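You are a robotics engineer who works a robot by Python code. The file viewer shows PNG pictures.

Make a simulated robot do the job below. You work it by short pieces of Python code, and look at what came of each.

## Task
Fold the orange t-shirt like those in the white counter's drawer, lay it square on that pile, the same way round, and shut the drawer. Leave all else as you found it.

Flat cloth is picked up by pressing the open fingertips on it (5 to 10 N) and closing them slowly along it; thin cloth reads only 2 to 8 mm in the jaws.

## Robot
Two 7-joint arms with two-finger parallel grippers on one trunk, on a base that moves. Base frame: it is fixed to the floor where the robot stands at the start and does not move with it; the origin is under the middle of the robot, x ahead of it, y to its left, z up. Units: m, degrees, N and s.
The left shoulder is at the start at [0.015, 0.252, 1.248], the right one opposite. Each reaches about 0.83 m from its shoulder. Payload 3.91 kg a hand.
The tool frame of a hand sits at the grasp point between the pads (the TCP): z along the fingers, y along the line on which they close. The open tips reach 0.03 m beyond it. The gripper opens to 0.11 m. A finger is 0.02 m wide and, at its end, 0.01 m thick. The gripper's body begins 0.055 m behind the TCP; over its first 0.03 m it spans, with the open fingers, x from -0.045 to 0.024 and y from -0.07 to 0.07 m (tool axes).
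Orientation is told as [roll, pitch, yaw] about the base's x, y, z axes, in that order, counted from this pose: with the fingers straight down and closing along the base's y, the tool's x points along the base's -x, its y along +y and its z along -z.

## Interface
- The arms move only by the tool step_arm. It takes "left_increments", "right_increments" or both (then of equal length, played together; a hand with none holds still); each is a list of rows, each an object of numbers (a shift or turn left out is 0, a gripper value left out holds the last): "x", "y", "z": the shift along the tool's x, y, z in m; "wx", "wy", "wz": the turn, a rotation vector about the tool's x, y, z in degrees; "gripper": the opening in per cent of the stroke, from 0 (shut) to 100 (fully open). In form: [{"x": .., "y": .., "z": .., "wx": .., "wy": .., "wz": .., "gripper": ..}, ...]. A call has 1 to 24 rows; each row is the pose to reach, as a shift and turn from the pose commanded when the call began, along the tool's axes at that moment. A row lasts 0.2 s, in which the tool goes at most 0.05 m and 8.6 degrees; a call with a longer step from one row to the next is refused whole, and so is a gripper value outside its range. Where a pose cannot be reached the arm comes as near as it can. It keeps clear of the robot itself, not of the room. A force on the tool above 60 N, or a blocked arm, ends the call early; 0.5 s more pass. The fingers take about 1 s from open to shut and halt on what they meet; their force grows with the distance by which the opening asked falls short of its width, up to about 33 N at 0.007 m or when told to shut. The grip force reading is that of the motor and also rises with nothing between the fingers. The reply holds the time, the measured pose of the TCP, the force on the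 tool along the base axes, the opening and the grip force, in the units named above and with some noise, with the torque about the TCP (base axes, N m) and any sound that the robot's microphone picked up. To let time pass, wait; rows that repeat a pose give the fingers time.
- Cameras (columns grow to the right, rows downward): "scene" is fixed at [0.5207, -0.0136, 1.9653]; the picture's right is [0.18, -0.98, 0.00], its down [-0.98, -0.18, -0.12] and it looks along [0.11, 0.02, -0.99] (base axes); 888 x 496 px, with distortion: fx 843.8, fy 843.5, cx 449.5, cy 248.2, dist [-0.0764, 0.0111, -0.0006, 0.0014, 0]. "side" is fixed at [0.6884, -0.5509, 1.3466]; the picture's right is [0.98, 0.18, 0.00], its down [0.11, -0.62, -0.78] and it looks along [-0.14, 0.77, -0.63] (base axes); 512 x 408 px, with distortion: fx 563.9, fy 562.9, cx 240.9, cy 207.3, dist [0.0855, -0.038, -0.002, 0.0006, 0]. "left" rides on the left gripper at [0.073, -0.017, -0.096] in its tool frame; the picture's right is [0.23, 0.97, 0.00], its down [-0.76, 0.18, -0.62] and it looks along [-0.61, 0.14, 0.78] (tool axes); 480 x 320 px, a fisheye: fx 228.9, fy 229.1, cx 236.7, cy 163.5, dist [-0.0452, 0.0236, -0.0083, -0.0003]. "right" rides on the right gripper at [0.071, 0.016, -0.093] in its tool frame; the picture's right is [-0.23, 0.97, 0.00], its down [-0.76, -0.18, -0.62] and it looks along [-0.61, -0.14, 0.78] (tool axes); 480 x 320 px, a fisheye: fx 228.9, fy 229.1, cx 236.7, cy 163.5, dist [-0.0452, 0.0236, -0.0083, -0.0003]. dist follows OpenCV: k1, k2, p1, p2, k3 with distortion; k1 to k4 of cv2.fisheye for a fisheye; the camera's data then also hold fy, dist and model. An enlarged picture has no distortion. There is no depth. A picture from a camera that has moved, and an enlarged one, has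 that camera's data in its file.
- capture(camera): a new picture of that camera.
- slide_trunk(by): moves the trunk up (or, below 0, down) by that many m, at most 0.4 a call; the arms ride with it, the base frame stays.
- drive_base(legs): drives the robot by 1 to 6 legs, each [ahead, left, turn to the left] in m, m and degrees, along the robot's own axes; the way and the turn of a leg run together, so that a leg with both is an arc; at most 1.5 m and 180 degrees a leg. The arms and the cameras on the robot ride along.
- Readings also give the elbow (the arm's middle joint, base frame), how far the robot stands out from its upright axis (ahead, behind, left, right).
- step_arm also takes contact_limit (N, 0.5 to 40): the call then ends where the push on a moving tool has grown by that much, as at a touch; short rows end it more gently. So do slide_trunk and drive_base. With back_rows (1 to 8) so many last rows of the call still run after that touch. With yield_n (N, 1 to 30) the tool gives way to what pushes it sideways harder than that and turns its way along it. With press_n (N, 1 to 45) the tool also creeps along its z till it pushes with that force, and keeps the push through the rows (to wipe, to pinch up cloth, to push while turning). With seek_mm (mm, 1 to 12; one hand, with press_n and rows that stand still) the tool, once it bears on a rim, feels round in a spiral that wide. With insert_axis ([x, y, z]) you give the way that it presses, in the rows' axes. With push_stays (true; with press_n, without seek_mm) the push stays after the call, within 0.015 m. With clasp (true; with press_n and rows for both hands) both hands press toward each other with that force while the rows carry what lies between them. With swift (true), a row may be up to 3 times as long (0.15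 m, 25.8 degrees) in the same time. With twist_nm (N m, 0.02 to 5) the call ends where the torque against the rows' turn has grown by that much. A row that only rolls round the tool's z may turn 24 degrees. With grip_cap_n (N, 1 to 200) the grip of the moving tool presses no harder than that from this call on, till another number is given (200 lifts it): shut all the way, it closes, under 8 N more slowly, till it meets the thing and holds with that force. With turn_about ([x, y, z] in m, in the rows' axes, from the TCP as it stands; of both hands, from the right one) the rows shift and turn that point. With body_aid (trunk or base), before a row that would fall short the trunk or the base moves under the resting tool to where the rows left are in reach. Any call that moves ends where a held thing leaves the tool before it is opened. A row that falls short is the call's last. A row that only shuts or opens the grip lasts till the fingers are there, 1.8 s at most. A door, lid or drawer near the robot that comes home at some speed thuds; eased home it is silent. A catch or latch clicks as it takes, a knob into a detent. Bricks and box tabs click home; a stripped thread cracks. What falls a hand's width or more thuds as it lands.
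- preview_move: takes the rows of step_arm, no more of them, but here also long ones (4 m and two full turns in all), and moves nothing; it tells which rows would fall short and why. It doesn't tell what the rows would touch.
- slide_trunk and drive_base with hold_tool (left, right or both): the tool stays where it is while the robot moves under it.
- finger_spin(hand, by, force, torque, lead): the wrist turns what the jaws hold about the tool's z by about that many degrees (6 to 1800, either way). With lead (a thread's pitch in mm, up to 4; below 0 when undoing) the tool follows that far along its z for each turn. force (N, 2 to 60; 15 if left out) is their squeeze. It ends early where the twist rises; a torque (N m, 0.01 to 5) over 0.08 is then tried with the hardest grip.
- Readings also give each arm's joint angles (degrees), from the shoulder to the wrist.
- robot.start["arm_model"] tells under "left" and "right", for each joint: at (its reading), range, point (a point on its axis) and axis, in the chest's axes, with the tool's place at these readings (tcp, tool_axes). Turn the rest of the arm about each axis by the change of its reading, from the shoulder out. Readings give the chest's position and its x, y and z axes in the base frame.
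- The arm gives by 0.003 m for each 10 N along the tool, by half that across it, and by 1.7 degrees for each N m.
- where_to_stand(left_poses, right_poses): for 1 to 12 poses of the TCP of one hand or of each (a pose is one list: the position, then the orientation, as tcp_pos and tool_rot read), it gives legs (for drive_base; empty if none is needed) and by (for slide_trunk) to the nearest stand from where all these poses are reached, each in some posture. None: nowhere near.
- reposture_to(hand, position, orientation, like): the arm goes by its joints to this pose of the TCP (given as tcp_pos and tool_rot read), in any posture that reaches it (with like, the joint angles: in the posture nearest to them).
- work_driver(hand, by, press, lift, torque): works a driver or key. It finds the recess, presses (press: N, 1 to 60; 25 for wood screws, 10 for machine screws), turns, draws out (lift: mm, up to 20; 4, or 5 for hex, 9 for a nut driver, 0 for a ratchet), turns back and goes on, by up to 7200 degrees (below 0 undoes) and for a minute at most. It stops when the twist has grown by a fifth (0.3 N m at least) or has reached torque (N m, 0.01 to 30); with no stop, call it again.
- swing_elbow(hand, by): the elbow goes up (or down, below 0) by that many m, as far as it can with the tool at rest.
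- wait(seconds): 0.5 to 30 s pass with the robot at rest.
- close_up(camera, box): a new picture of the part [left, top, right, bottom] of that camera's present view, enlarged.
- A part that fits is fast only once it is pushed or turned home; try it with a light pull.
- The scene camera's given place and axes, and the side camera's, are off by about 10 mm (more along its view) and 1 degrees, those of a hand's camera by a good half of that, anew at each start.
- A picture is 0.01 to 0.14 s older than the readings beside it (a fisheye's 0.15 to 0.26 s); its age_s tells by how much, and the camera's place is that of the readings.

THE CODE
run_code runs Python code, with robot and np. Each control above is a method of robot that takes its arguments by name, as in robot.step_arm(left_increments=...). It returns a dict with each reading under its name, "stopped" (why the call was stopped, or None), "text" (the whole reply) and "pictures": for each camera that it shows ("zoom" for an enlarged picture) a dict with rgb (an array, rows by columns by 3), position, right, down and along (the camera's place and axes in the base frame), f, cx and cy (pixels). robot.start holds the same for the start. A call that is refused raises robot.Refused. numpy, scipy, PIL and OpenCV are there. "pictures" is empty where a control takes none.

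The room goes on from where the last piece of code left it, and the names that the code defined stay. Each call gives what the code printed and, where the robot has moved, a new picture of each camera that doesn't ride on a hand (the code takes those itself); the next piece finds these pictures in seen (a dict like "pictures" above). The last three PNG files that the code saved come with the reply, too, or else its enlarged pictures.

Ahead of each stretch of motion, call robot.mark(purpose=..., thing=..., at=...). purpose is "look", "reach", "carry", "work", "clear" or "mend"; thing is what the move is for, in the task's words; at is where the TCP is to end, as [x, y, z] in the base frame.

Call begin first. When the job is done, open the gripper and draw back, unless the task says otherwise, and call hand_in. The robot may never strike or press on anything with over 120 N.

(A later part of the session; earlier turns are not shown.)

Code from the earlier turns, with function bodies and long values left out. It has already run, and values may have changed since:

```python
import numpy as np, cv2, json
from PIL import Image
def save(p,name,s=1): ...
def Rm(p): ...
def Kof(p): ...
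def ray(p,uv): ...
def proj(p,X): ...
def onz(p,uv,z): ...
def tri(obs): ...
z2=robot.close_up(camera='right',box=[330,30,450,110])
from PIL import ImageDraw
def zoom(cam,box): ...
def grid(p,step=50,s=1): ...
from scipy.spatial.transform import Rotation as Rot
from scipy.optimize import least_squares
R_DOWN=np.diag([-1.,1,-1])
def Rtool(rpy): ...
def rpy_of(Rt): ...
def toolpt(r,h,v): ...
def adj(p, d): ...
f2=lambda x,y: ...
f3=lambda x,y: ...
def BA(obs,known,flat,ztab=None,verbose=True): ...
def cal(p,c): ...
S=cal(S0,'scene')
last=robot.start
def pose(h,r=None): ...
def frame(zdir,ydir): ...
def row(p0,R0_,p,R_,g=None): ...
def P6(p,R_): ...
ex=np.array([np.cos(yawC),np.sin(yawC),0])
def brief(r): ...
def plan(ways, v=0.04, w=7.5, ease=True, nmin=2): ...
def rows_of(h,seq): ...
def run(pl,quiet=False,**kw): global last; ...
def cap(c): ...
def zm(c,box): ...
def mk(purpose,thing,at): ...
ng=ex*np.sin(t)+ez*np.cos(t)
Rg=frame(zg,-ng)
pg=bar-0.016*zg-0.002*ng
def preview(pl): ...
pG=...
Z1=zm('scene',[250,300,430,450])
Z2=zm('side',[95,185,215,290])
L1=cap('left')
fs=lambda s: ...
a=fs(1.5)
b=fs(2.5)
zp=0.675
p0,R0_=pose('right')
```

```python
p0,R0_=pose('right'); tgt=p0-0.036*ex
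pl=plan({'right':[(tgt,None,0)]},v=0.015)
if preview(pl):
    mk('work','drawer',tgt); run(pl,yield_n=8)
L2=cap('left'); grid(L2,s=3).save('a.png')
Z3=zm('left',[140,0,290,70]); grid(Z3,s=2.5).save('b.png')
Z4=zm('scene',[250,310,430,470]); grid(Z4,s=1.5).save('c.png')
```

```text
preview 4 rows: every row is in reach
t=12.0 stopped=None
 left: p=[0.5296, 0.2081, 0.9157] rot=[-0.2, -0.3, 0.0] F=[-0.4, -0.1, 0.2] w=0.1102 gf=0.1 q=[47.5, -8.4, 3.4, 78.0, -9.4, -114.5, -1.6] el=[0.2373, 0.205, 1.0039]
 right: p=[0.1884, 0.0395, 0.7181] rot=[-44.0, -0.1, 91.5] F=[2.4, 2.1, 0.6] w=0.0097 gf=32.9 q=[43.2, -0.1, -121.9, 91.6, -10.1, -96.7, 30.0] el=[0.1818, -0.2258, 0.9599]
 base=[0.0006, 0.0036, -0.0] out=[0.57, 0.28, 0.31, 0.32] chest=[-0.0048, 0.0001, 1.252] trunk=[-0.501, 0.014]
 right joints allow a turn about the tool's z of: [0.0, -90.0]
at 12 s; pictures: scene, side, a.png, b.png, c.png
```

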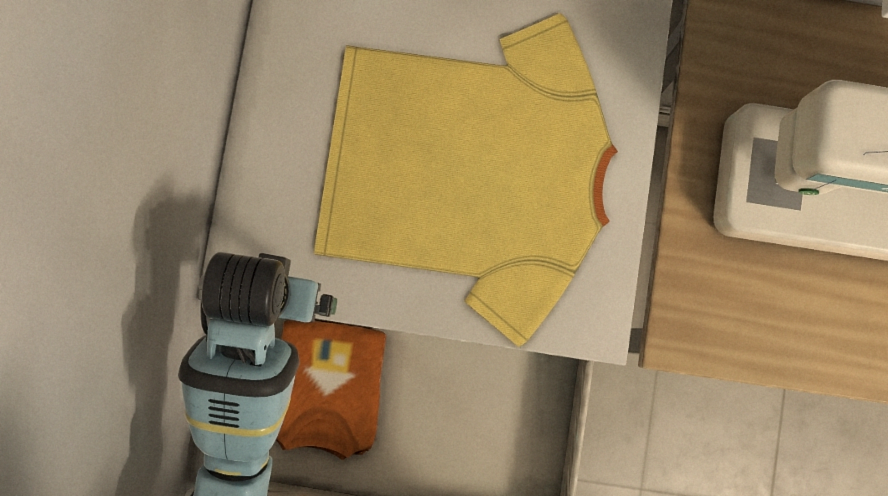

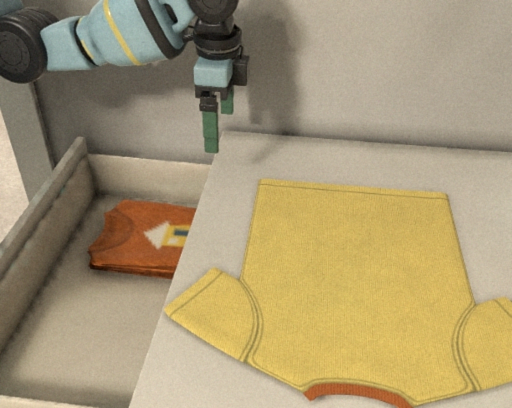

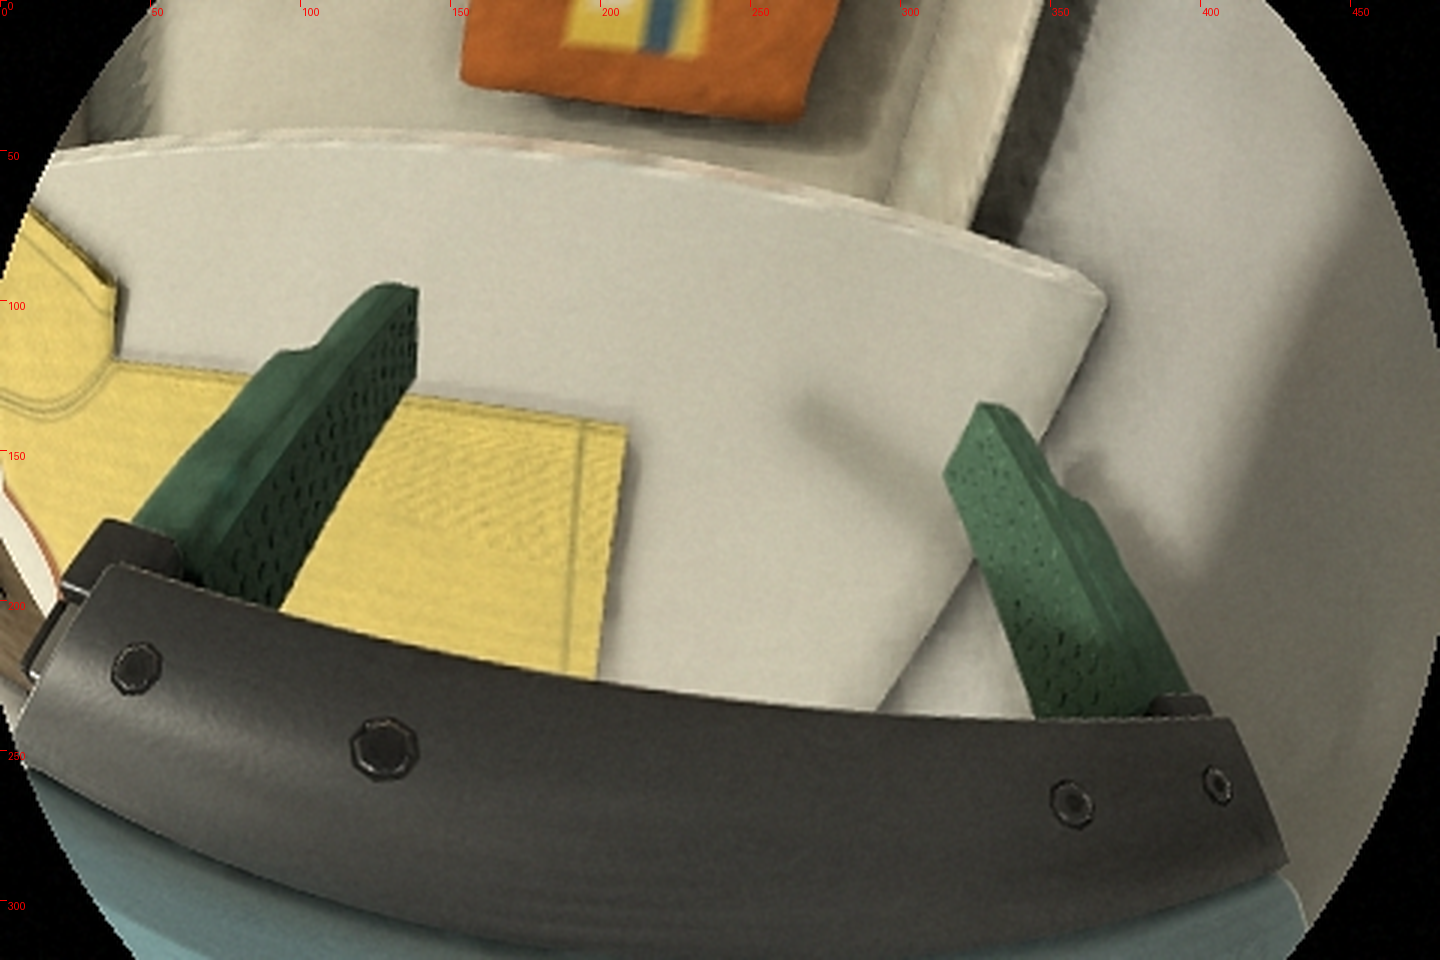

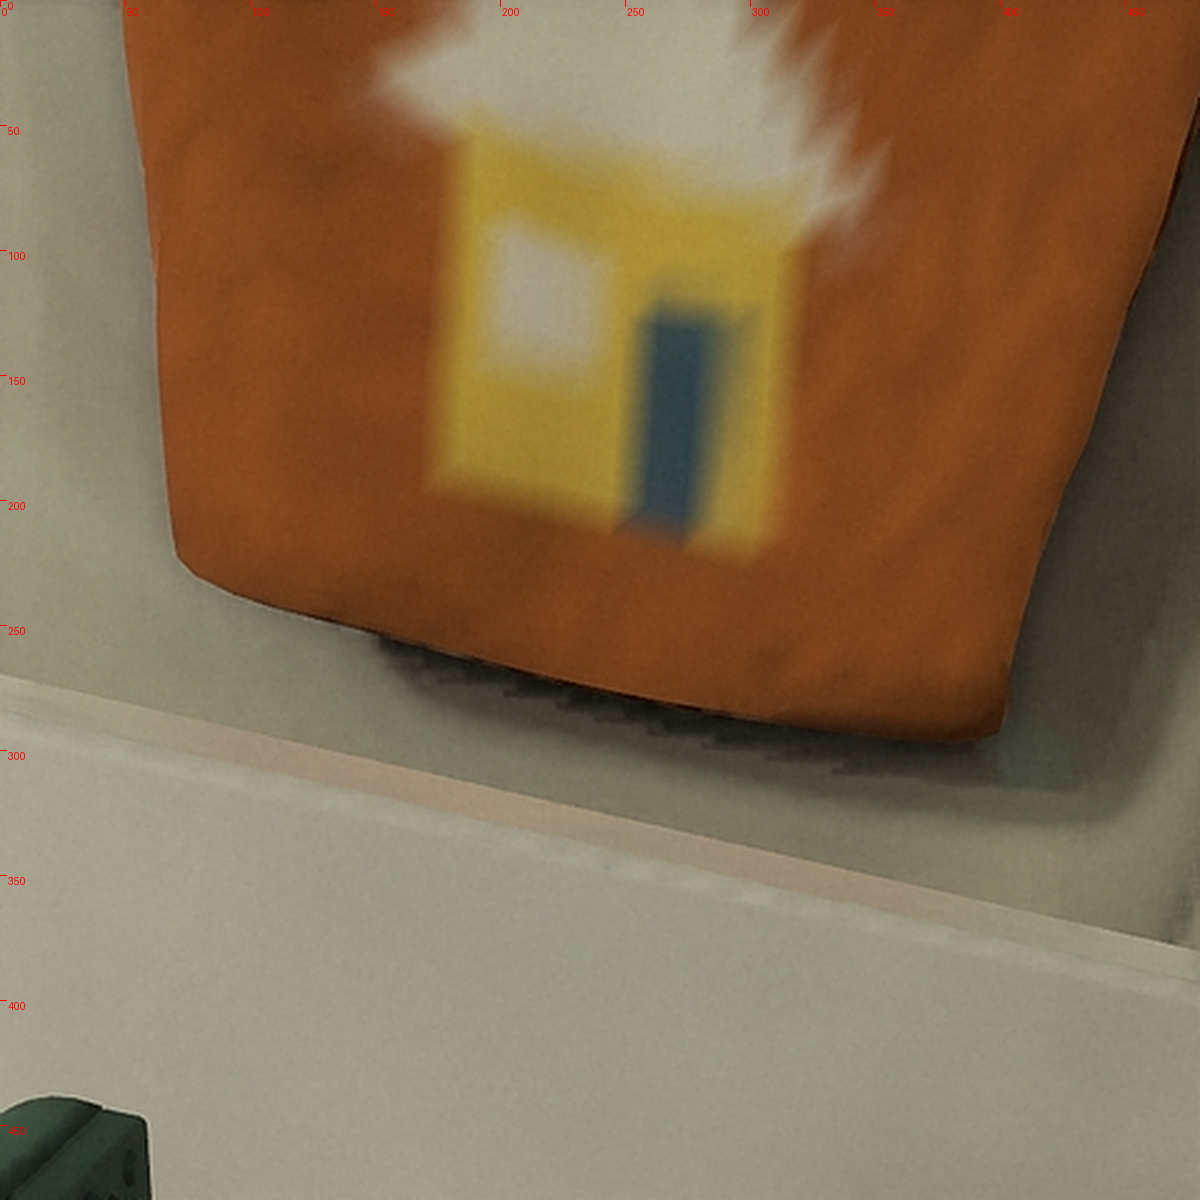

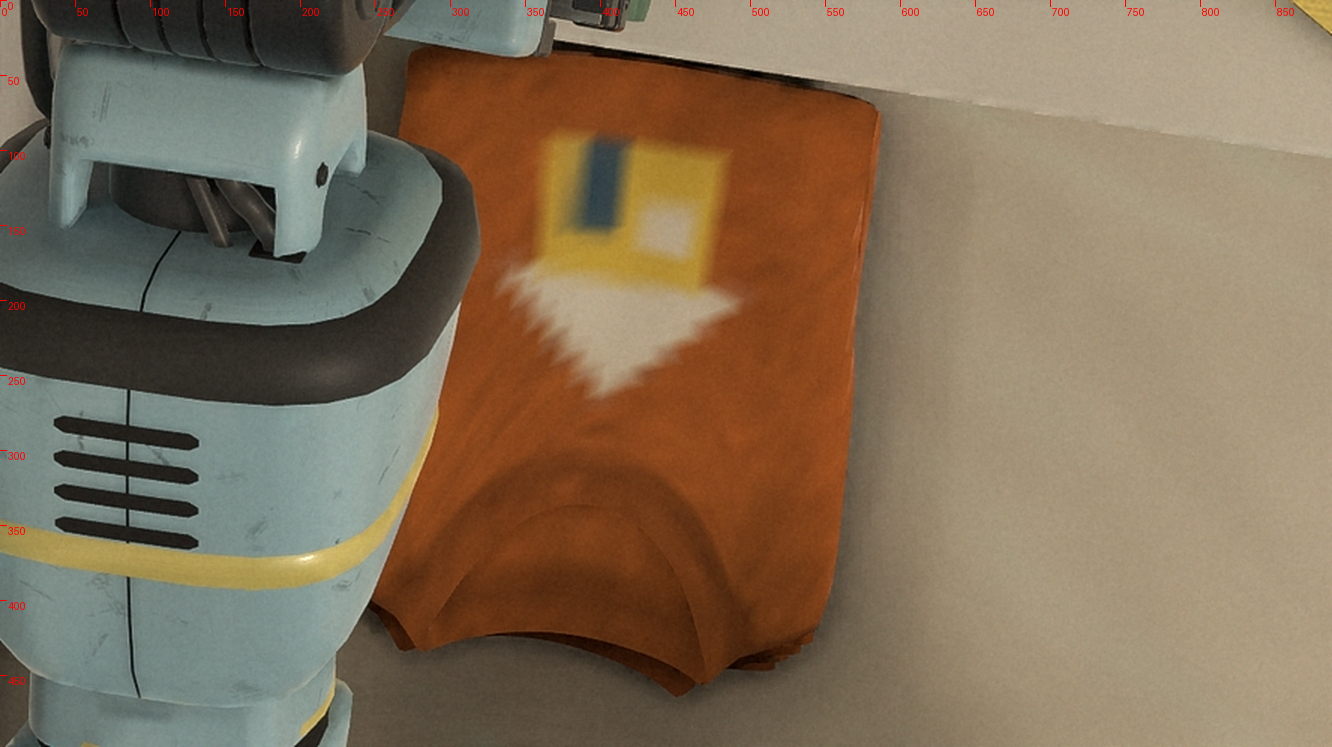

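```python
zp=0.686
pile_pts=onz(Z4,[a(408,50),a(640,60),a(879,108),a(858,300),a(832,590),a(812,630),a(706,683),a(415,648),a(375,603),a(600,400)],zp)
print(pile_pts)
print('corners',tri([(Z4,a(879,108)),(Z3,b(178,560))]),tri([(Z4,a(408,50)),(Z3,b(1003,738))]))
Z5=zm('side',[80,190,200,290]); grid(Z5,s=2.5).save('a.png')
Z6=zm('side',[84,232,164,290]); grid(Z6,s=2.5).save('b.png')
def topview(p,z,x0,x1,y0,y1,res=0.0005,step=0.05):
    xs=np.arange(x1,x0,-res); ys=np.arange(y1,y0,-res); X,Y=np.meshgrid(xs,ys,indexing='ij')
    u=proj(p,np.c_[X.ravel(),Y.ravel(),np.full(X.size,z)]).reshape(*X.shape,2).astype(np.float32)
    im=Image.fromarray(cv2.remap(p['rgb'],u[...,0],u[...,1],cv2.INTER_CUBIC)); d=ImageDraw.Draw(im,'RGBA')
    for x in np.arange(np.ceil(x0/step)*step,x1,step):
        r=(x1-x)/res; d.line([(0,r),(im.width,r)],fill=(0,0,255,60)); d.text((2,r),f'{x:.2f}',fill=(0,0,255,255))
    for y in np.arange(np.ceil(y0/step)*step,y1,step):
        c=(y1-y)/res; d.line([(c,0),(c,im.height)],fill=(0,0,255,60)); d.text((c+2,2),f'{y:.2f}',fill=(0,0,255,255))
    return im
Zs=zm('scene',[280,0,660,380])
topview(Zs,0.806,0.48,1.04,-0.28,0.3).save('c.png')
```

```text
[[0.4958 0.2454 0.686 ]
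 [0.5058 0.17   0.686 ]
 [0.5041 0.0903 0.686 ]
 [0.442  0.0857 0.686 ]
 [0.3497 0.0771 0.686 ]
 [0.3361 0.0811 0.686 ]
 [0.3137 0.1116 0.686 ]
 [0.3082 0.2058 0.686 ]
 [0.3198 0.2213 0.686 ]
 [0.3959 0.1621 0.686 ]]
corners (array([0.5048, 0.0903, 0.6887]), array([0.0007, 0.0007])) (array([0.4963, 0.2419, 0.7059]), array([0.0006, 0.0006]))
at 12 s; pictures: a.png, b.png, c.png
```

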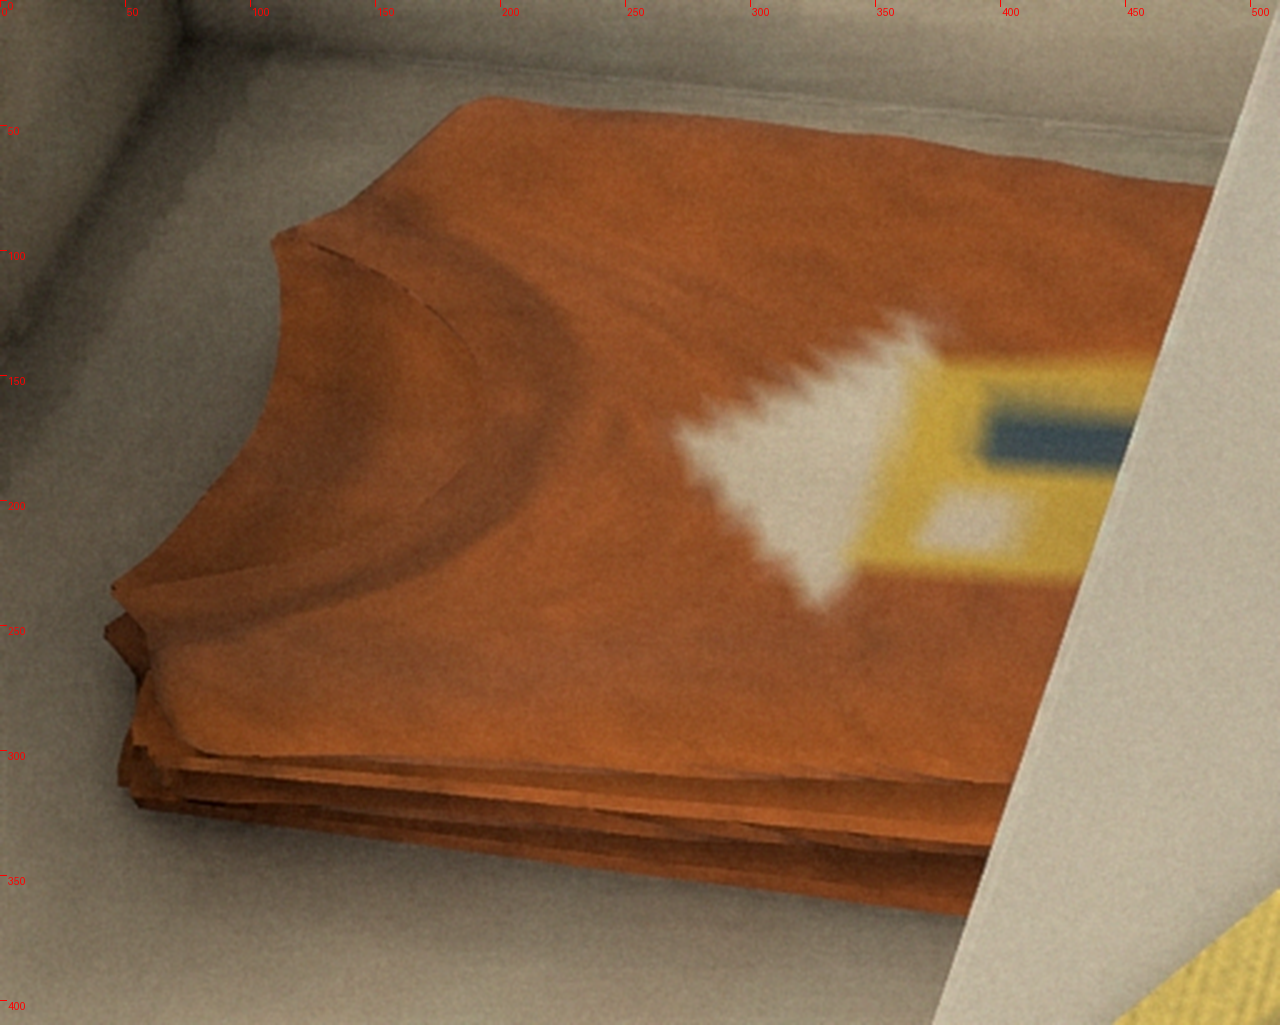

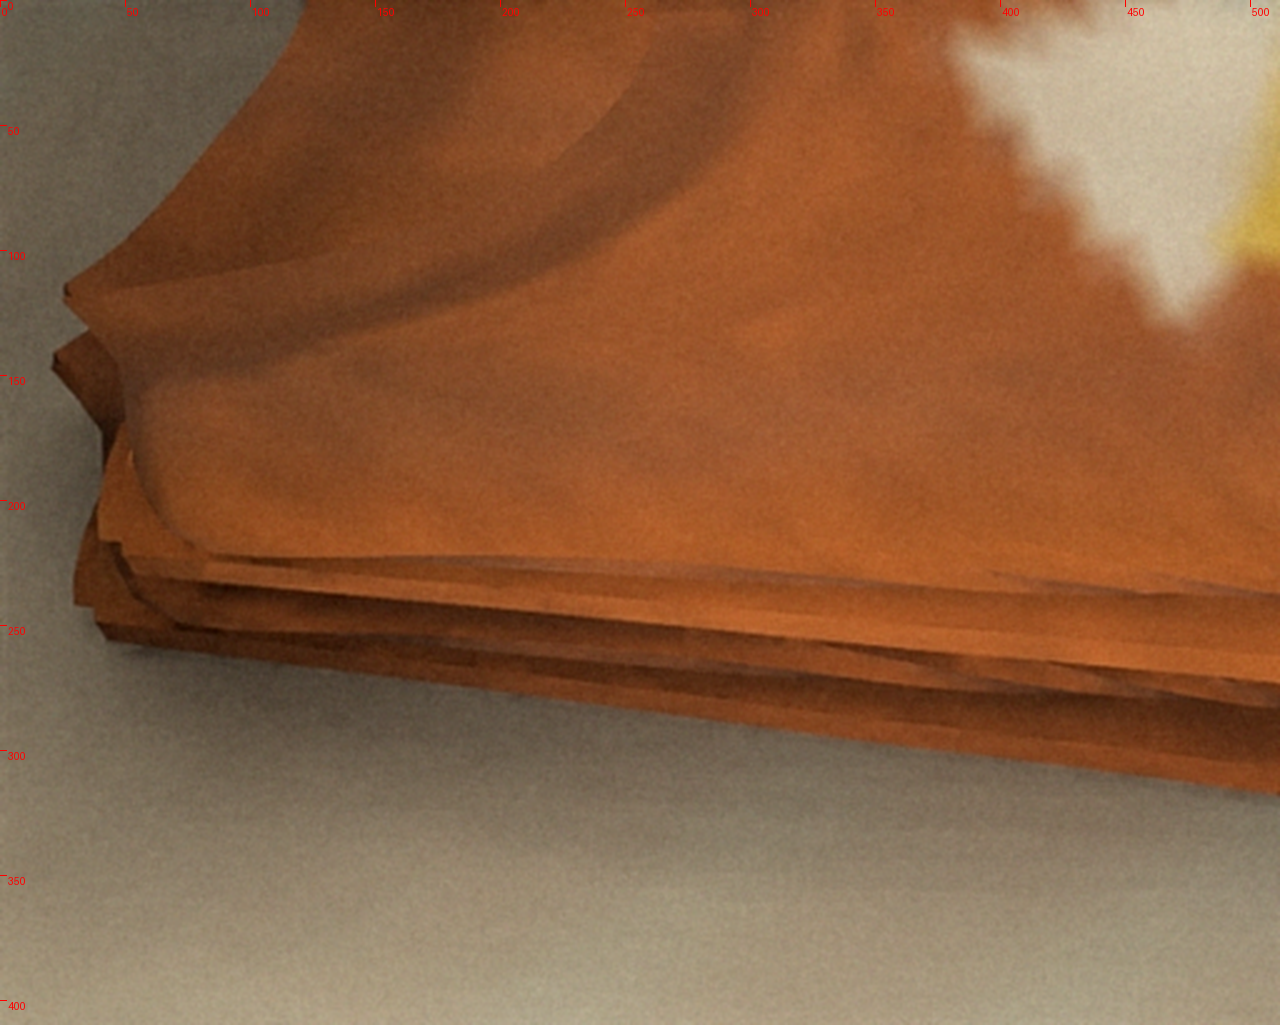

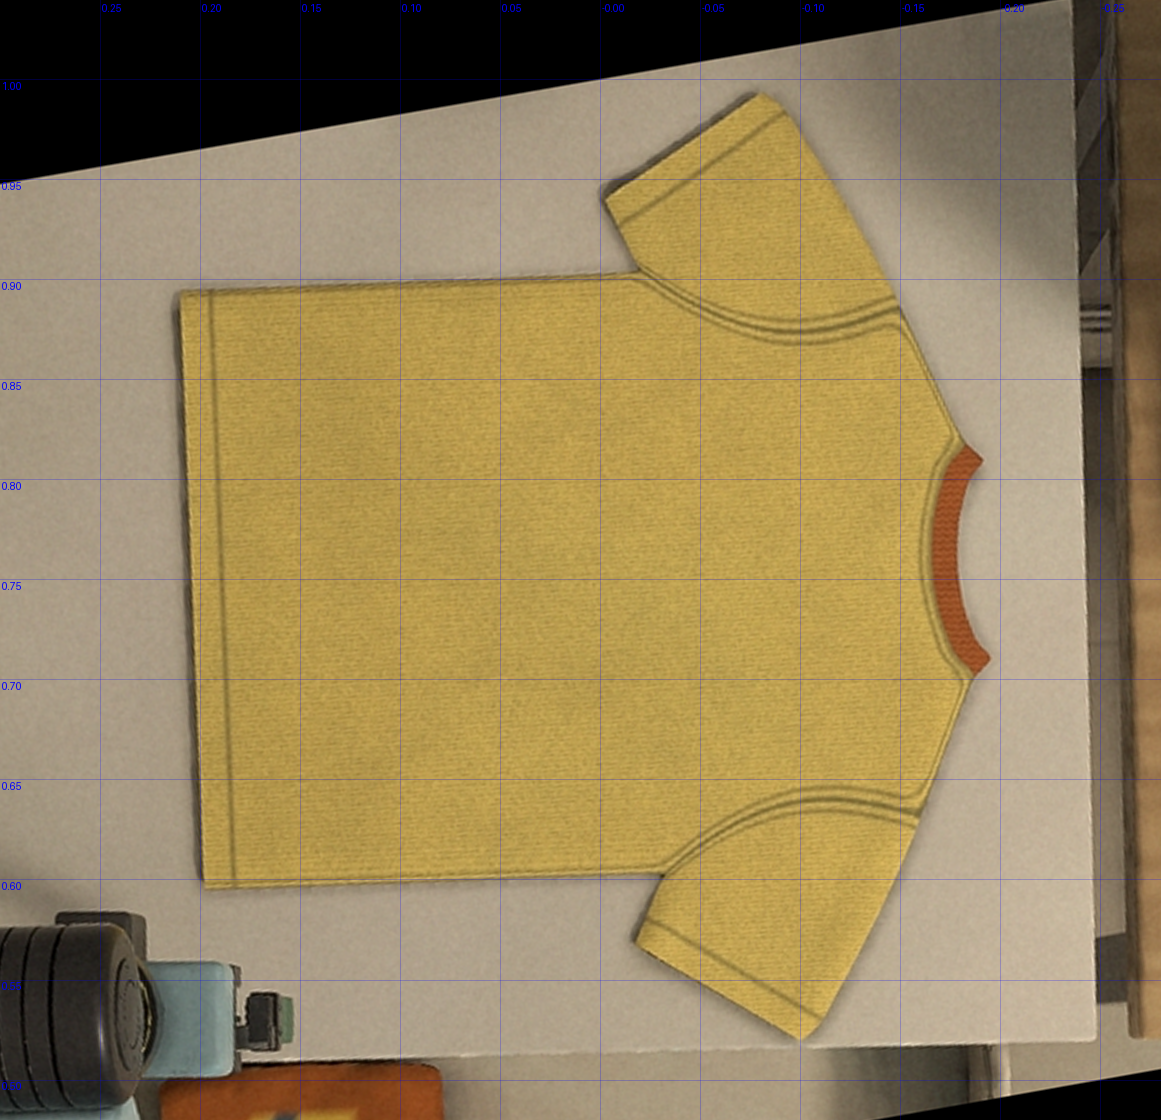

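```python
R2=cap('right'); grid(R2,s=2.5).save('a.png')
def Rdown(yaw=0,tilt=0):
    # fingers tilted forward (toward +x) by tilt about base y, after yaw about the vertical
    return Rot.from_euler('y',-tilt,degrees=True).as_matrix()@Rot.from_euler('z',yaw,degrees=True).as_matrix()@R_DOWN
for tl in (0,15,30):
    lp=[P6((0.885,0.18,0.83),Rdown(0,tl)),P6((0.77,0.175,0.84),Rdown(0,55))]
    rp=[P6((0.958,-0.05,0.83),Rdown(-30,tl)),P6((0.71,-0.06,0.84),Rdown(30,55))]
    print(tl,robot.where_to_stand(left_poses=lp,right_poses=rp)['text'])
    lp+=[P6((0.605,0.17,0.83),Rdown(0,20)),P6((0.72,0.175,0.84),Rdown(0,-25))]
    rp+=[P6((0.556,-0.066,0.83),Rdown(30,20)),P6((0.79,-0.06,0.84),Rdown(-30,-25))]
    print(tl,'all',robot.where_to_stand(left_poses=lp,right_poses=rp)['text'])
print('machine base',onz(S,[(715,230),(730,105),(887,262)],0.80),'head',onz(S,[(795,110),(800,165),(830,82),(887,178)],1.05))
```

```text
0 legs: None
by: None
0 all legs: None
by: None
15 legs: None
by: None
15 all legs: None
by: None
30 legs: None
by: None
30 all legs: None
by: None
machine base [[ 0.7252 -0.3434  0.8   ]
 [ 0.9055 -0.3398  0.8   ]
 [ 0.7232 -0.5905  0.8   ]] head [[ 0.8297 -0.342   1.05  ]
 [ 0.7689 -0.3554  1.05  ]
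 [ 0.8691 -0.3775  1.05  ]
 [ 0.7721 -0.4545  1.05  ]]
at 12 s; pictures: scene, side, a.png
```

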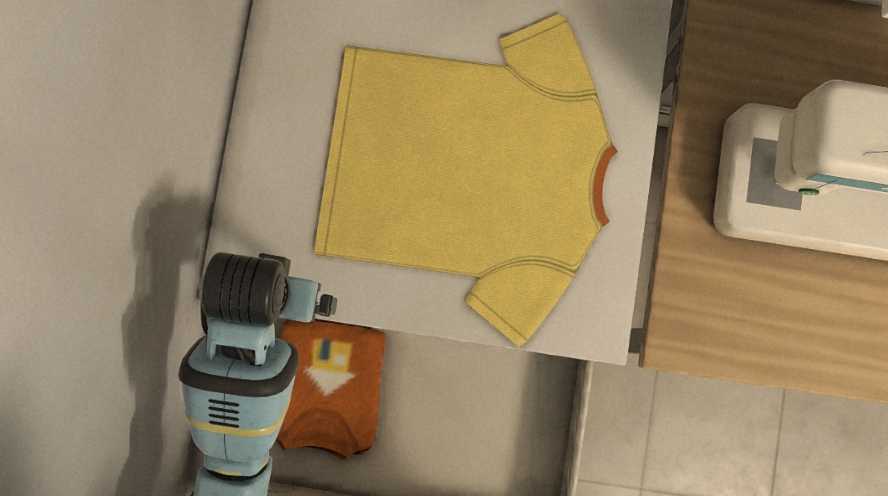

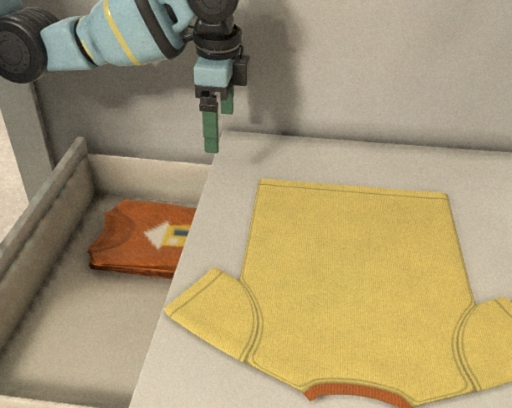

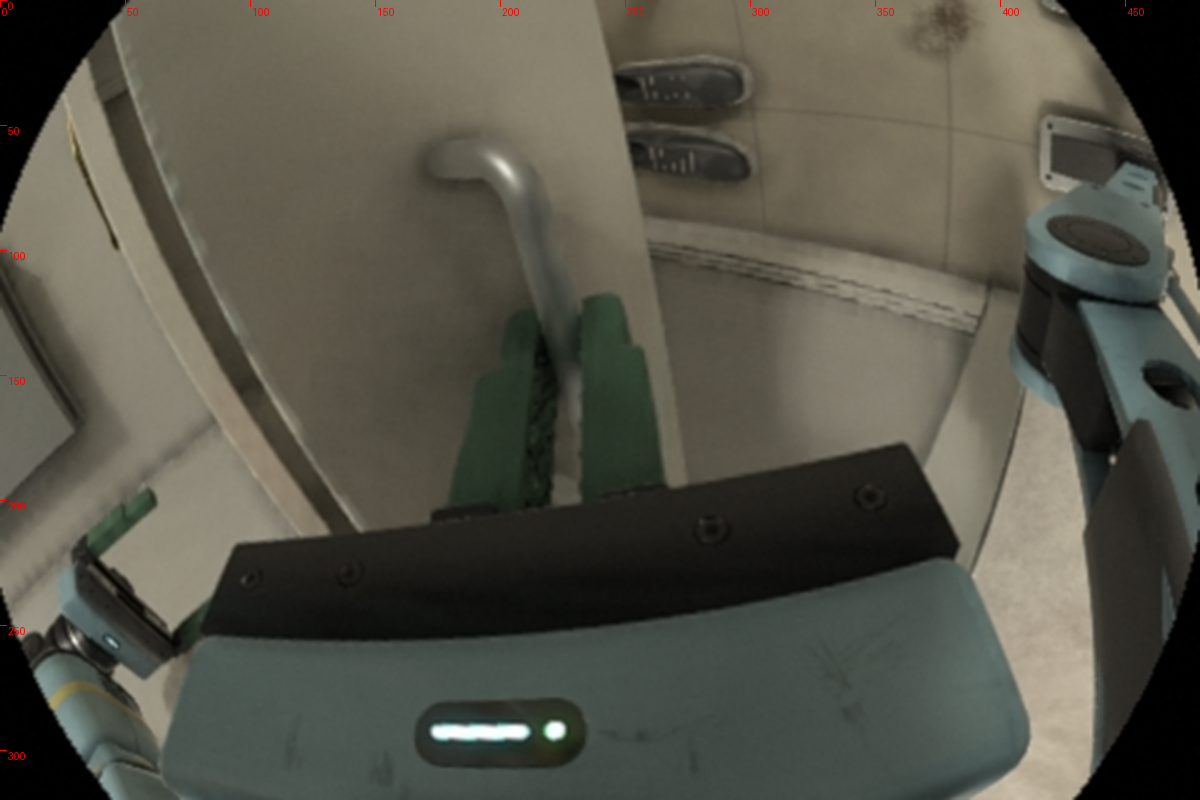

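```python
zc=cal(z2['pictures']['zoom'],'right')
print('plate corner a',tri([(zc,(18,146)),(R2,b(1043,120))]),'b',tri([(zc,(58,127)),(R2,b(1043,188))]))
print('alt',tri([(zc,(58,127)),(R2,b(1043,120))]),tri([(zc,(18,146)),(R2,b(1043,188))]))
for u in [(1026,235),(1012,365),(1085,540),(1095,790),(1098,241)]:
    d_=ray(R2,b(*u)); print(u,[ (R2['position']+d_*((y-R2['position'][1])/d_[1])).round(3) for y in (0.0,0.06)], d_)
print(R2['position'])
for x in (0.7,0.8,0.85,0.9,0.96):
    print(x,'R',robot.where_to_stand(right_poses=[P6((x,-0.05,0.83),Rdown(0,0))])['text'].replace('\n',' '),'| L',robot.where_to_stand(left_poses=[P6((x,0.18,0.83),Rdown(0,0))])['text'].replace('\n',' '))
zz=zm('right',[380,0,480,200]); save(zz,'a.png',2)
```

```text
plate corner a (array([ 0.1041,  0.0858, -0.0213]), array([0.0045, 0.0045])) b (array([ 0.0966,  0.1794, -0.0262]), array([0.0047, 0.0047]))
alt (array([0.1223, 0.0944, 0.1211]), array([0.0321, 0.0321])) (array([ 0.0997,  0.1297, -0.0126]), array([0.0489, 0.0489]))
(1026, 235) [array([0.104, 0.   , 0.671]), array([0.106, 0.06 , 0.509])] [ 0.0137  0.3478 -0.9375]
(1012, 365) [array([0.101, 0.   , 0.716]), array([0.1  , 0.06 , 0.622])] [-0.0094  0.5378 -0.843 ]
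(1085, 540) [array([0.088, 0.   , 0.739]), array([0.068, 0.06 , 0.679])] [-0.2349  0.6872 -0.6874]
(1095, 790) [array([0.081, 0.   , 0.76 ]), array([0.048, 0.06 , 0.733])] [-0.4415  0.8176 -0.3696]
(1098, 241) [array([0.088, 0.   , 0.661]), array([0.066, 0.06 , 0.484])] [-0.1143  0.3193 -0.9407]
[ 0.102  -0.0397  0.7782]
0.7 R legs: [[0.15, 0.0, 0.0]] by: -0.2 | L legs: [[0.15, 0.0, 0.0]] by: -0.1
0.8 R legs: [[0.075, 0.0, 0.0], [0.0, 0.0, 60.0]] by: -0.1 | L legs: [[0.15, -0.15, 0.0], [0.0, 0.0, -15.0]] by: -0.2
0.85 R legs: [[0.075, 0.0, 0.0], [0.0, 0.0, 60.0]] by: -0.1 | L legs: [[0.075, 0.0, 0.0], [0.0, 0.0, -60.0]] by: -0.1
0.9 R legs: [[0.225, -0.225, 0.0], [0.0, 0.0, 60.0]] by: -0.1 | L legs: [[0.075, 0.0, 0.0], [0.0, 0.0, -60.0]] by: -0.1
0.96 R legs: [[0.225, -0.3, 0.0], [0.0, 0.0, 90.0]] by: -0.2 | L legs: None by: None
at 12 s; pictures: scene, side, a.png
```

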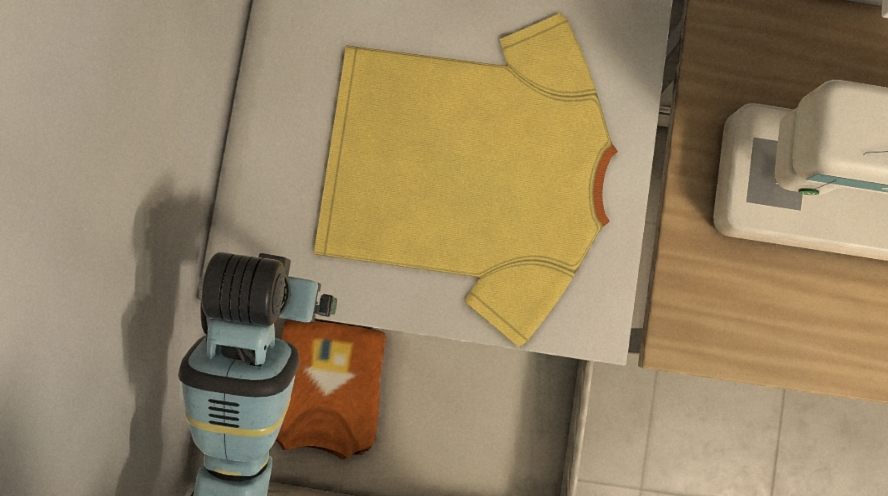

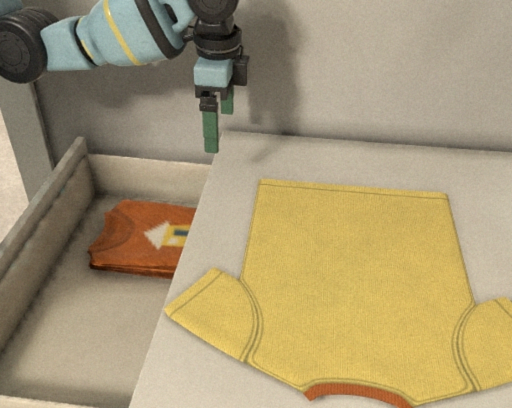

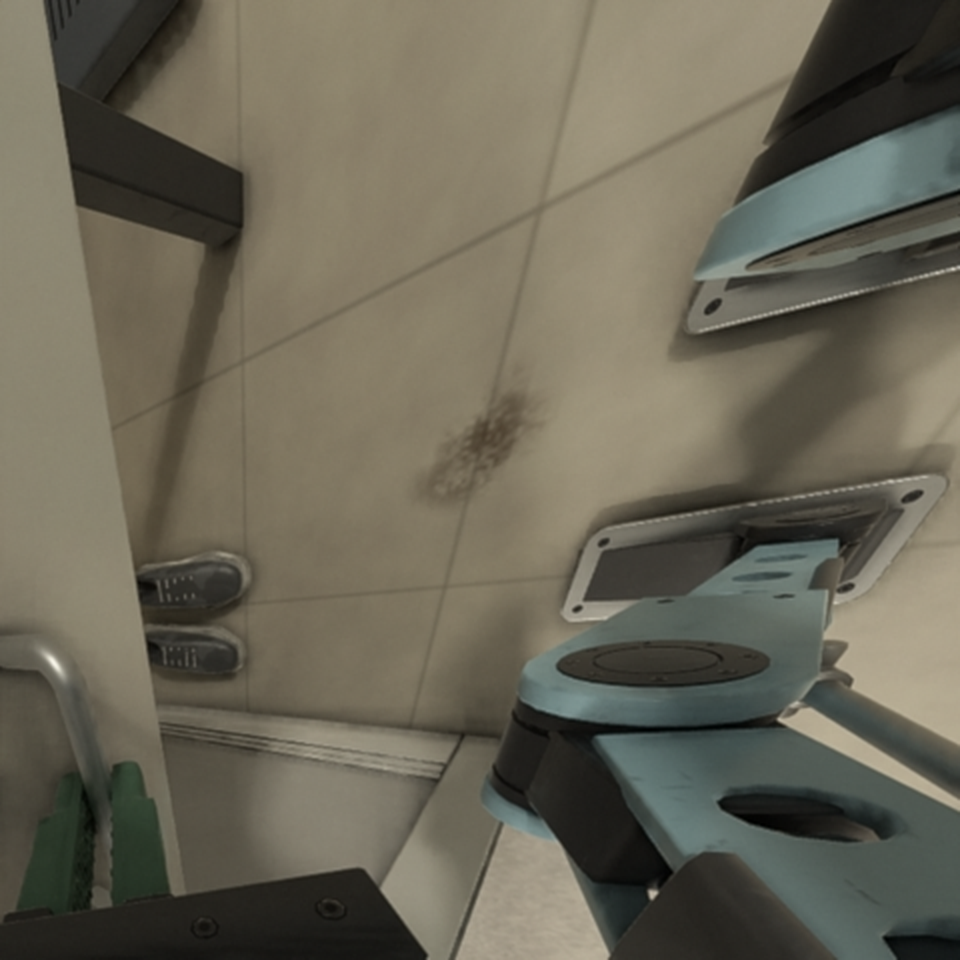

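```python
OPEN1=float((pG-pose('right')[0])@ex); print('opening',OPEN1)
pile_open1=pile_pts.copy()
mk('work','drawer',pG)
pl=plan({'right':[(pG-0.012*ex,Rg,0)]},v=0.025)
pl['right']+=[(pG-a_*ex,Rg,0) for a_ in (0.007,0.004,0.002,0.0005)]
run(pl,yield_n=8)
for x in (0.9,0.96):
    print(x,'R',robot.where_to_stand(right_poses=[P6((x,-0.05,0.83),Rdown(0,0))])['text'].replace('\n',' '),'| L',robot.where_to_stand(left_poses=[P6((x,0.18,0.83),Rdown(0,0))])['text'].replace('\n',' '))
for tl in (0,15,30):
    lp=[P6((0.885,0.18,0.83),Rdown(0,tl)),P6((0.77,0.175,0.84),Rdown(0,55))]
    rp=[P6((0.958,-0.05,0.83),Rdown(-30,tl)),P6((0.71,-0.06,0.84),Rdown(30,55))]
    print(tl,robot.where_to_stand(left_poses=lp,right_poses=rp)['text'])
    print(tl,robot.where_to_stand(left_poses=lp[:1],right_poses=rp[:1])['text'])
lp=[P6((0.605,0.17,0.83),Rdown(0,20)),P6((0.72,0.175,0.84),Rdown(0,-25))]
rp=[P6((0.556,-0.066,0.83),Rdown(30,20)),P6((0.79,-0.06,0.84),Rdown(-30,-25))]
print('near',robot.where_to_stand(left_poses=lp,right_poses=rp)['text'])
```

```text
opening 0.29537065909037563
t=15.9 stopped=None
 left: p=[0.5297, 0.2082, 0.9163] rot=[-0.2, -0.3, 0.0] F=[0.0, 0.1, 0.3] w=0.1102 gf=0.2 q=[47.6, -8.4, 3.4, 78.1, -9.4, -114.6, -1.6] el=[0.2379, 0.2051, 1.004]
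 right: p=[0.4826, 0.0461, 0.7188] rot=[-43.9, 0.2, 91.4] F=[-2.6, 2.0, -0.2] w=0.0097 gf=33.3 q=[58.0, -4.1, -103.8, 55.3, 5.2, -57.7, 9.9] el=[0.254, -0.199, 1.021]
 base=[0.0006, 0.0036, -0.0] out=[0.57, 0.28, 0.32, 0.31] chest=[-0.0048, 0.0002, 1.252] trunk=[-0.501, 0.014]
 right joints allow a turn about the tool's z of: [160.0, -210.0]
0.9 R legs: [[0.225, 0.0, 0.0], [0.0, 0.0, 30.0]] by: -0.2 | L legs: [[0.225, 0.0, 0.0], [0.0, 0.0, -30.0]] by: -0.1
0.96 R legs: [[0.225, 0.0, 0.0], [0.0, 0.0, 60.0]] by: -0.1 | L legs: [[0.225, 0.0, 0.0], [0.0, 0.0, -60.0]] by: -0.1
0 legs: None
by: None
0 legs: None
by: None
15 legs: [[0.225, 0.0, 0.0], [0.0, 0.0, 15.0]]
by: -0.2
15 legs: [[0.225, 0.0, 0.0], [0.0, 0.0, 15.0]]
by: -0.3
30 legs: [[0.225, 0.0, 0.0]]
by: -0.4
30 legs: [[0.225, 0.0, 0.0], [0.0, 0.0, 15.0]]
by: -0.3
near legs: [[0.225, -0.075, 0.0], [0.0, 0.0, 15.0]]
by: -0.2
at 16 s; pictures: scene, side
```

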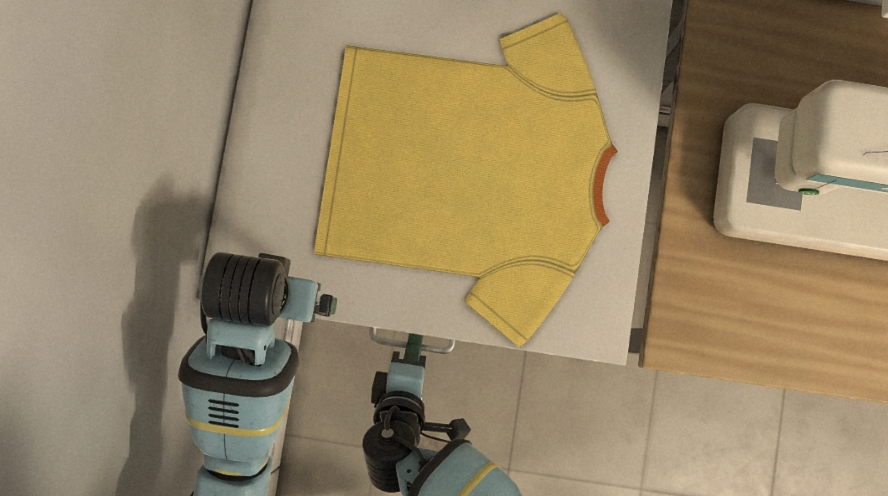

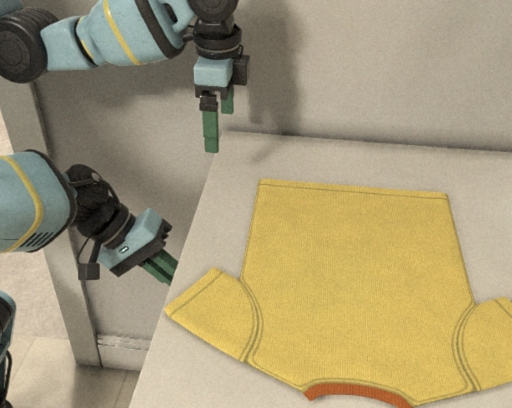

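```python
AM=robot.start['arm_model']
def fk(h,q,cp,cR):
    m=AM[h]; Rr=np.eye(3); tr=np.zeros(3); pts=[]
    for i in range(7):
        ax=np.array(m['axis'][i]); pt=np.array(m['point'][i]); pts.append(Rr@pt+tr)
        Ri=Rot.from_rotvec(ax/np.linalg.norm(ax)*np.radians(q[i]-m['at'][i])).as_matrix()
        tr=tr+Rr@(pt-Ri@pt); Rr=Rr@Ri
    p=Rr@np.array(m['tcp'])+tr; Rt=Rr@np.array(m['tool_axes']).T
    return cp+cR@p, cR@Rt, cp+np.array(pts)@cR.T
def chest(r=None):
    r=r or last; return np.array(r['chest position']),np.array(r['chest axes']).T
for h in ('left','right'):
    p,Rt,pts=fk(h,last[h+'_joint angles'],*chest()); print(p,rpy_of(Rt),pts[3],last[h+'_tcp_pos'],last[h+'_elbow'])
def ik(h,p,Rt,cp,cR,q0,wq=0.0004):
    rg=np.array(AM[h]['range']); q0=np.clip(np.array(q0,float),rg[:,0]+.1,rg[:,1]-.1)
    def res(q):
        pp,RR,_=fk(h,q,cp,cR); return np.r_[(pp-p)*10,Rot.from_matrix(RR@Rt.T).as_rotvec()*2,(q-q0)*wq]
    s=least_squares(res,q0,bounds=(rg[:,0],rg[:,1]),max_nfev=60); pp,RR,pts=fk(h,s.x,cp,cR)
    return s.x,np.linalg.norm(pp-p),np.degrees(Rot.from_matrix(RR@Rt.T).magnitude()),pts
cp0,cR0=chest(robot.start)
def stand(bx,by,hd):
    Rz=Rot.from_euler('z',hd,degrees=True).as_matrix(); return np.array([bx,by,0])+Rz@cp0,Rz@cR0
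tests={'left':[((0.605,0.17,0.83),Rdown(0,20)),((0.72,0.175,0.84),Rdown(0,-25)),((0.885,0.18,0.83),Rdown(0,5)),((0.77,0.175,0.84),Rdown(0,50))],
'right':[((0.556,-0.066,0.83),Rdown(30,15)),((0.79,-0.06,0.84),Rdown(-30,-15)),((0.958,-0.05,0.83),Rdown(-30,15)),((0.71,-0.06,0.84),Rdown(30,50))]}
for s_ in [(0.27,-0.08,0),(0.28,-0.08,10),(0.34,-0.07,10),(0.38,-0.07,8)]:
    print(s_)
    for h in tests:
        q=[30,5,0,80,0,-90,0]
        for p,Rt in tests[h]:
            q_,e,er,pts=ik(h,np.array(p),Rt,*stand(*s_),q); print('  ',h,p,q_.round(0),round(e,3),round(er,1),'elbow',pts[3].round(2),'d',np.linalg.norm(pts[5]-pts[1]).round(3))
```

```text
[0.5302 0.2084 0.9166] [-0.2263 -0.3274  0.0254] [0.2379 0.2053 1.0041] [0.5297, 0.2082, 0.9163] [0.2379, 0.2051, 1.004]
[0.4824 0.0461 0.7191] [-43.8844   0.2475  91.425 ] [ 0.2537 -0.199   1.0207] [0.4826, 0.0461, 0.7188] [0.254, -0.199, 1.021]
(0.27, -0.08, 0)
   left (0.605, 0.17, 0.83) [ -1.   2.  -2. 125.   1. -93.   2.] 0.0 0.0 elbow [0.25 0.18 0.92] d 0.35
   left (0.72, 0.175, 0.84) [  51.   22.  -38.   67.   49. -115.   25.] 0.0 0.0 elbow [0.51 0.28 1.02] d 0.567
   left (0.885, 0.18, 0.83) [ 62.   1.  -0.  37.   1. -83.  -0.] 0.0 0.0 elbow [0.56 0.18 1.06] d 0.627
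   left (0.77, 0.175, 0.84) [ 11.   2.  -1. 103.   0. -54.   2.] 0.0 0.0 elbow [0.32 0.18 0.92] d 0.444
   right (0.556, -0.066, 0.83) [   7.   -8.  -44.  110.  -19. -101.    8.] 0.0 0.0 elbow [ 0.29 -0.26  0.92] d 0.418
   right (0.79, -0.06, 0.84) [ 73. -23. -17.  11.  11. -87.  56.] 0.007 2.0 elbow [ 0.57 -0.19  1.13] d 0.643
   right (0.958, -0.05, 0.83) [ 73. -19. -36.  11.  17. -51.  60.] 0.054 10.4 elbow [ 0.57 -0.2   1.13] d 0.643
   right (0.71, -0.06, 0.84) [ 16.  -8. -42.  93. -37. -66.  16.] 0.0 0.0 elbow [ 0.34 -0.27  0.92] d 0.484
(0.28, -0.08, 10)
   left (0.605, 0.17, 0.83) [  5.   2. -10. 119.   0. -93.   1.] 0.0 0.0 elbow [0.25 0.17 0.91] d 0.375
   left (0.72, 0.175, 0.84) [  56.    7.  -37.   54.   36. -115.   16.] 0.0 0.0 elbow [0.5  0.24 1.03] d 0.598
   left (0.885, 0.18, 0.83) [ 74.  -8.  -9.  11.   5. -68.  -0.] 0.009 2.2 elbow [0.56 0.18 1.13] d 0.643
   left (0.77, 0.175, 0.84) [ 17.  -1.  -9.  97.   1. -53.  -1.] 0.0 0.0 elbow [0.32 0.17 0.92] d 0.47
   right (0.556, -0.066, 0.83) [   2.   -5.  -40.  117.  -21. -103.   12.] 0.0 0.0 elbow [ 0.31 -0.28  0.92] d 0.388
   right (0.79, -0.06, 0.84) [  54.  -19.    3.   48.  -11. -106.   52.] 0.0 0.0 elbow [ 0.55 -0.18  1.04] d 0.609
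   right (0.958, -0.05, 0.83) [ 73. -13. -16.  11.   1. -57.  59.] 0.021 4.4 elbow [ 0.62 -0.19  1.13] d 0.643
   right (0.71, -0.06, 0.84) [ 11.  -3. -38. 102. -39. -70.  20.] 0.0 0.0 elbow [ 0.36 -0.29  0.92] d 0.451
(0.34, -0.07, 10)
   left (0.605, 0.17, 0.83) [ -6.   3. -12. 129.  -1. -92.   2.] 0.0 0.0 elbow [0.24 0.18 0.92] d 0.332
   left (0.72, 0.175, 0.84) [  51.   19.  -49.   75.   54. -115.   31.] 0.0 0.0 elbow [0.52 0.3  1.02] d 0.543
   left (0.885, 0.18, 0.83) [ 53.  -7.  -6.  52.  -1. -89.  -1.] 0.0 0.0 elbow [0.56 0.18 1.03] d 0.602
   left (0.77, 0.175, 0.84) [  7.   0. -11. 108.  -1. -55.   1.] 0.0 0.0 elbow [0.32 0.18 0.91] d 0.424
   right (0.556, -0.066, 0.83) [  -6.   -2.  -46.  123.  -26. -102.   16.] 0.0 0.0 elbow [ 0.32 -0.29  0.92] d 0.359
   right (0.79, -0.06, 0.84) [  43.   -7.  -23.   71.   16. -115.   68.] 0.0 0.0 elbow [ 0.58 -0.23  0.98] d 0.557
   right (0.958, -0.05, 0.83) [ 57. -16.  -2.  41. -16. -75.  55.] 0.0 0.0 elbow [ 0.63 -0.18  1.05] d 0.621
   right (0.71, -0.06, 0.84) [  4.   1. -43. 110. -44. -73.  23.] 0.0 0.0 elbow [ 0.38 -0.3   0.91] d 0.418
(0.38, -0.07, 8)
   left (0.605, 0.17, 0.83) [-15.   5. -10. 135.  -1. -89.   3.] 0.0 0.0 elbow [0.24 0.19 0.94] d 0.3
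   left (0.72, 0.175, 0.84) [  46.   26.  -50.   89.   58. -115.   39.] 0.0 0.0 elbow [0.54 0.33 1.01] d 0.5
   left (0.885, 0.18, 0.83) [ 42.  -5.  -6.  70.  -1. -97.  -0.] 0.0 0.0 elbow [0.56 0.18 0.98] d 0.558
   left (0.77, 0.175, 0.84) [ -2.   2.  -9. 116.  -1. -54.   2.] 0.0 0.0 elbow [0.32 0.18 0.92] d 0.39
   right (0.556, -0.066, 0.83) [ -10.   -1.  -52.  124.  -29. -101.   18.] 0.0 0.0 elbow [ 0.33 -0.3   0.93] d 0.352
   right (0.79, -0.06, 0.84) [  41.   -2.  -35.   79.   28. -115.   78.] 0.0 0.0 elbow [ 0.61 -0.27  0.97] d 0.533
   right (0.958, -0.05, 0.83) [ 48. -20.  -4.  55. -19. -81.  53.] 0.0 0.0 elbow [ 0.63 -0.17  1.02] d 0.596
   right (0.71, -0.06, 0.84) [  1.   2. -49. 112. -47. -74.  25.] 0.0 0.0 elbow [ 0.39 -0.31  0.92] d 0.408
at 16 s; pictures: none, as the robot has not moved
```

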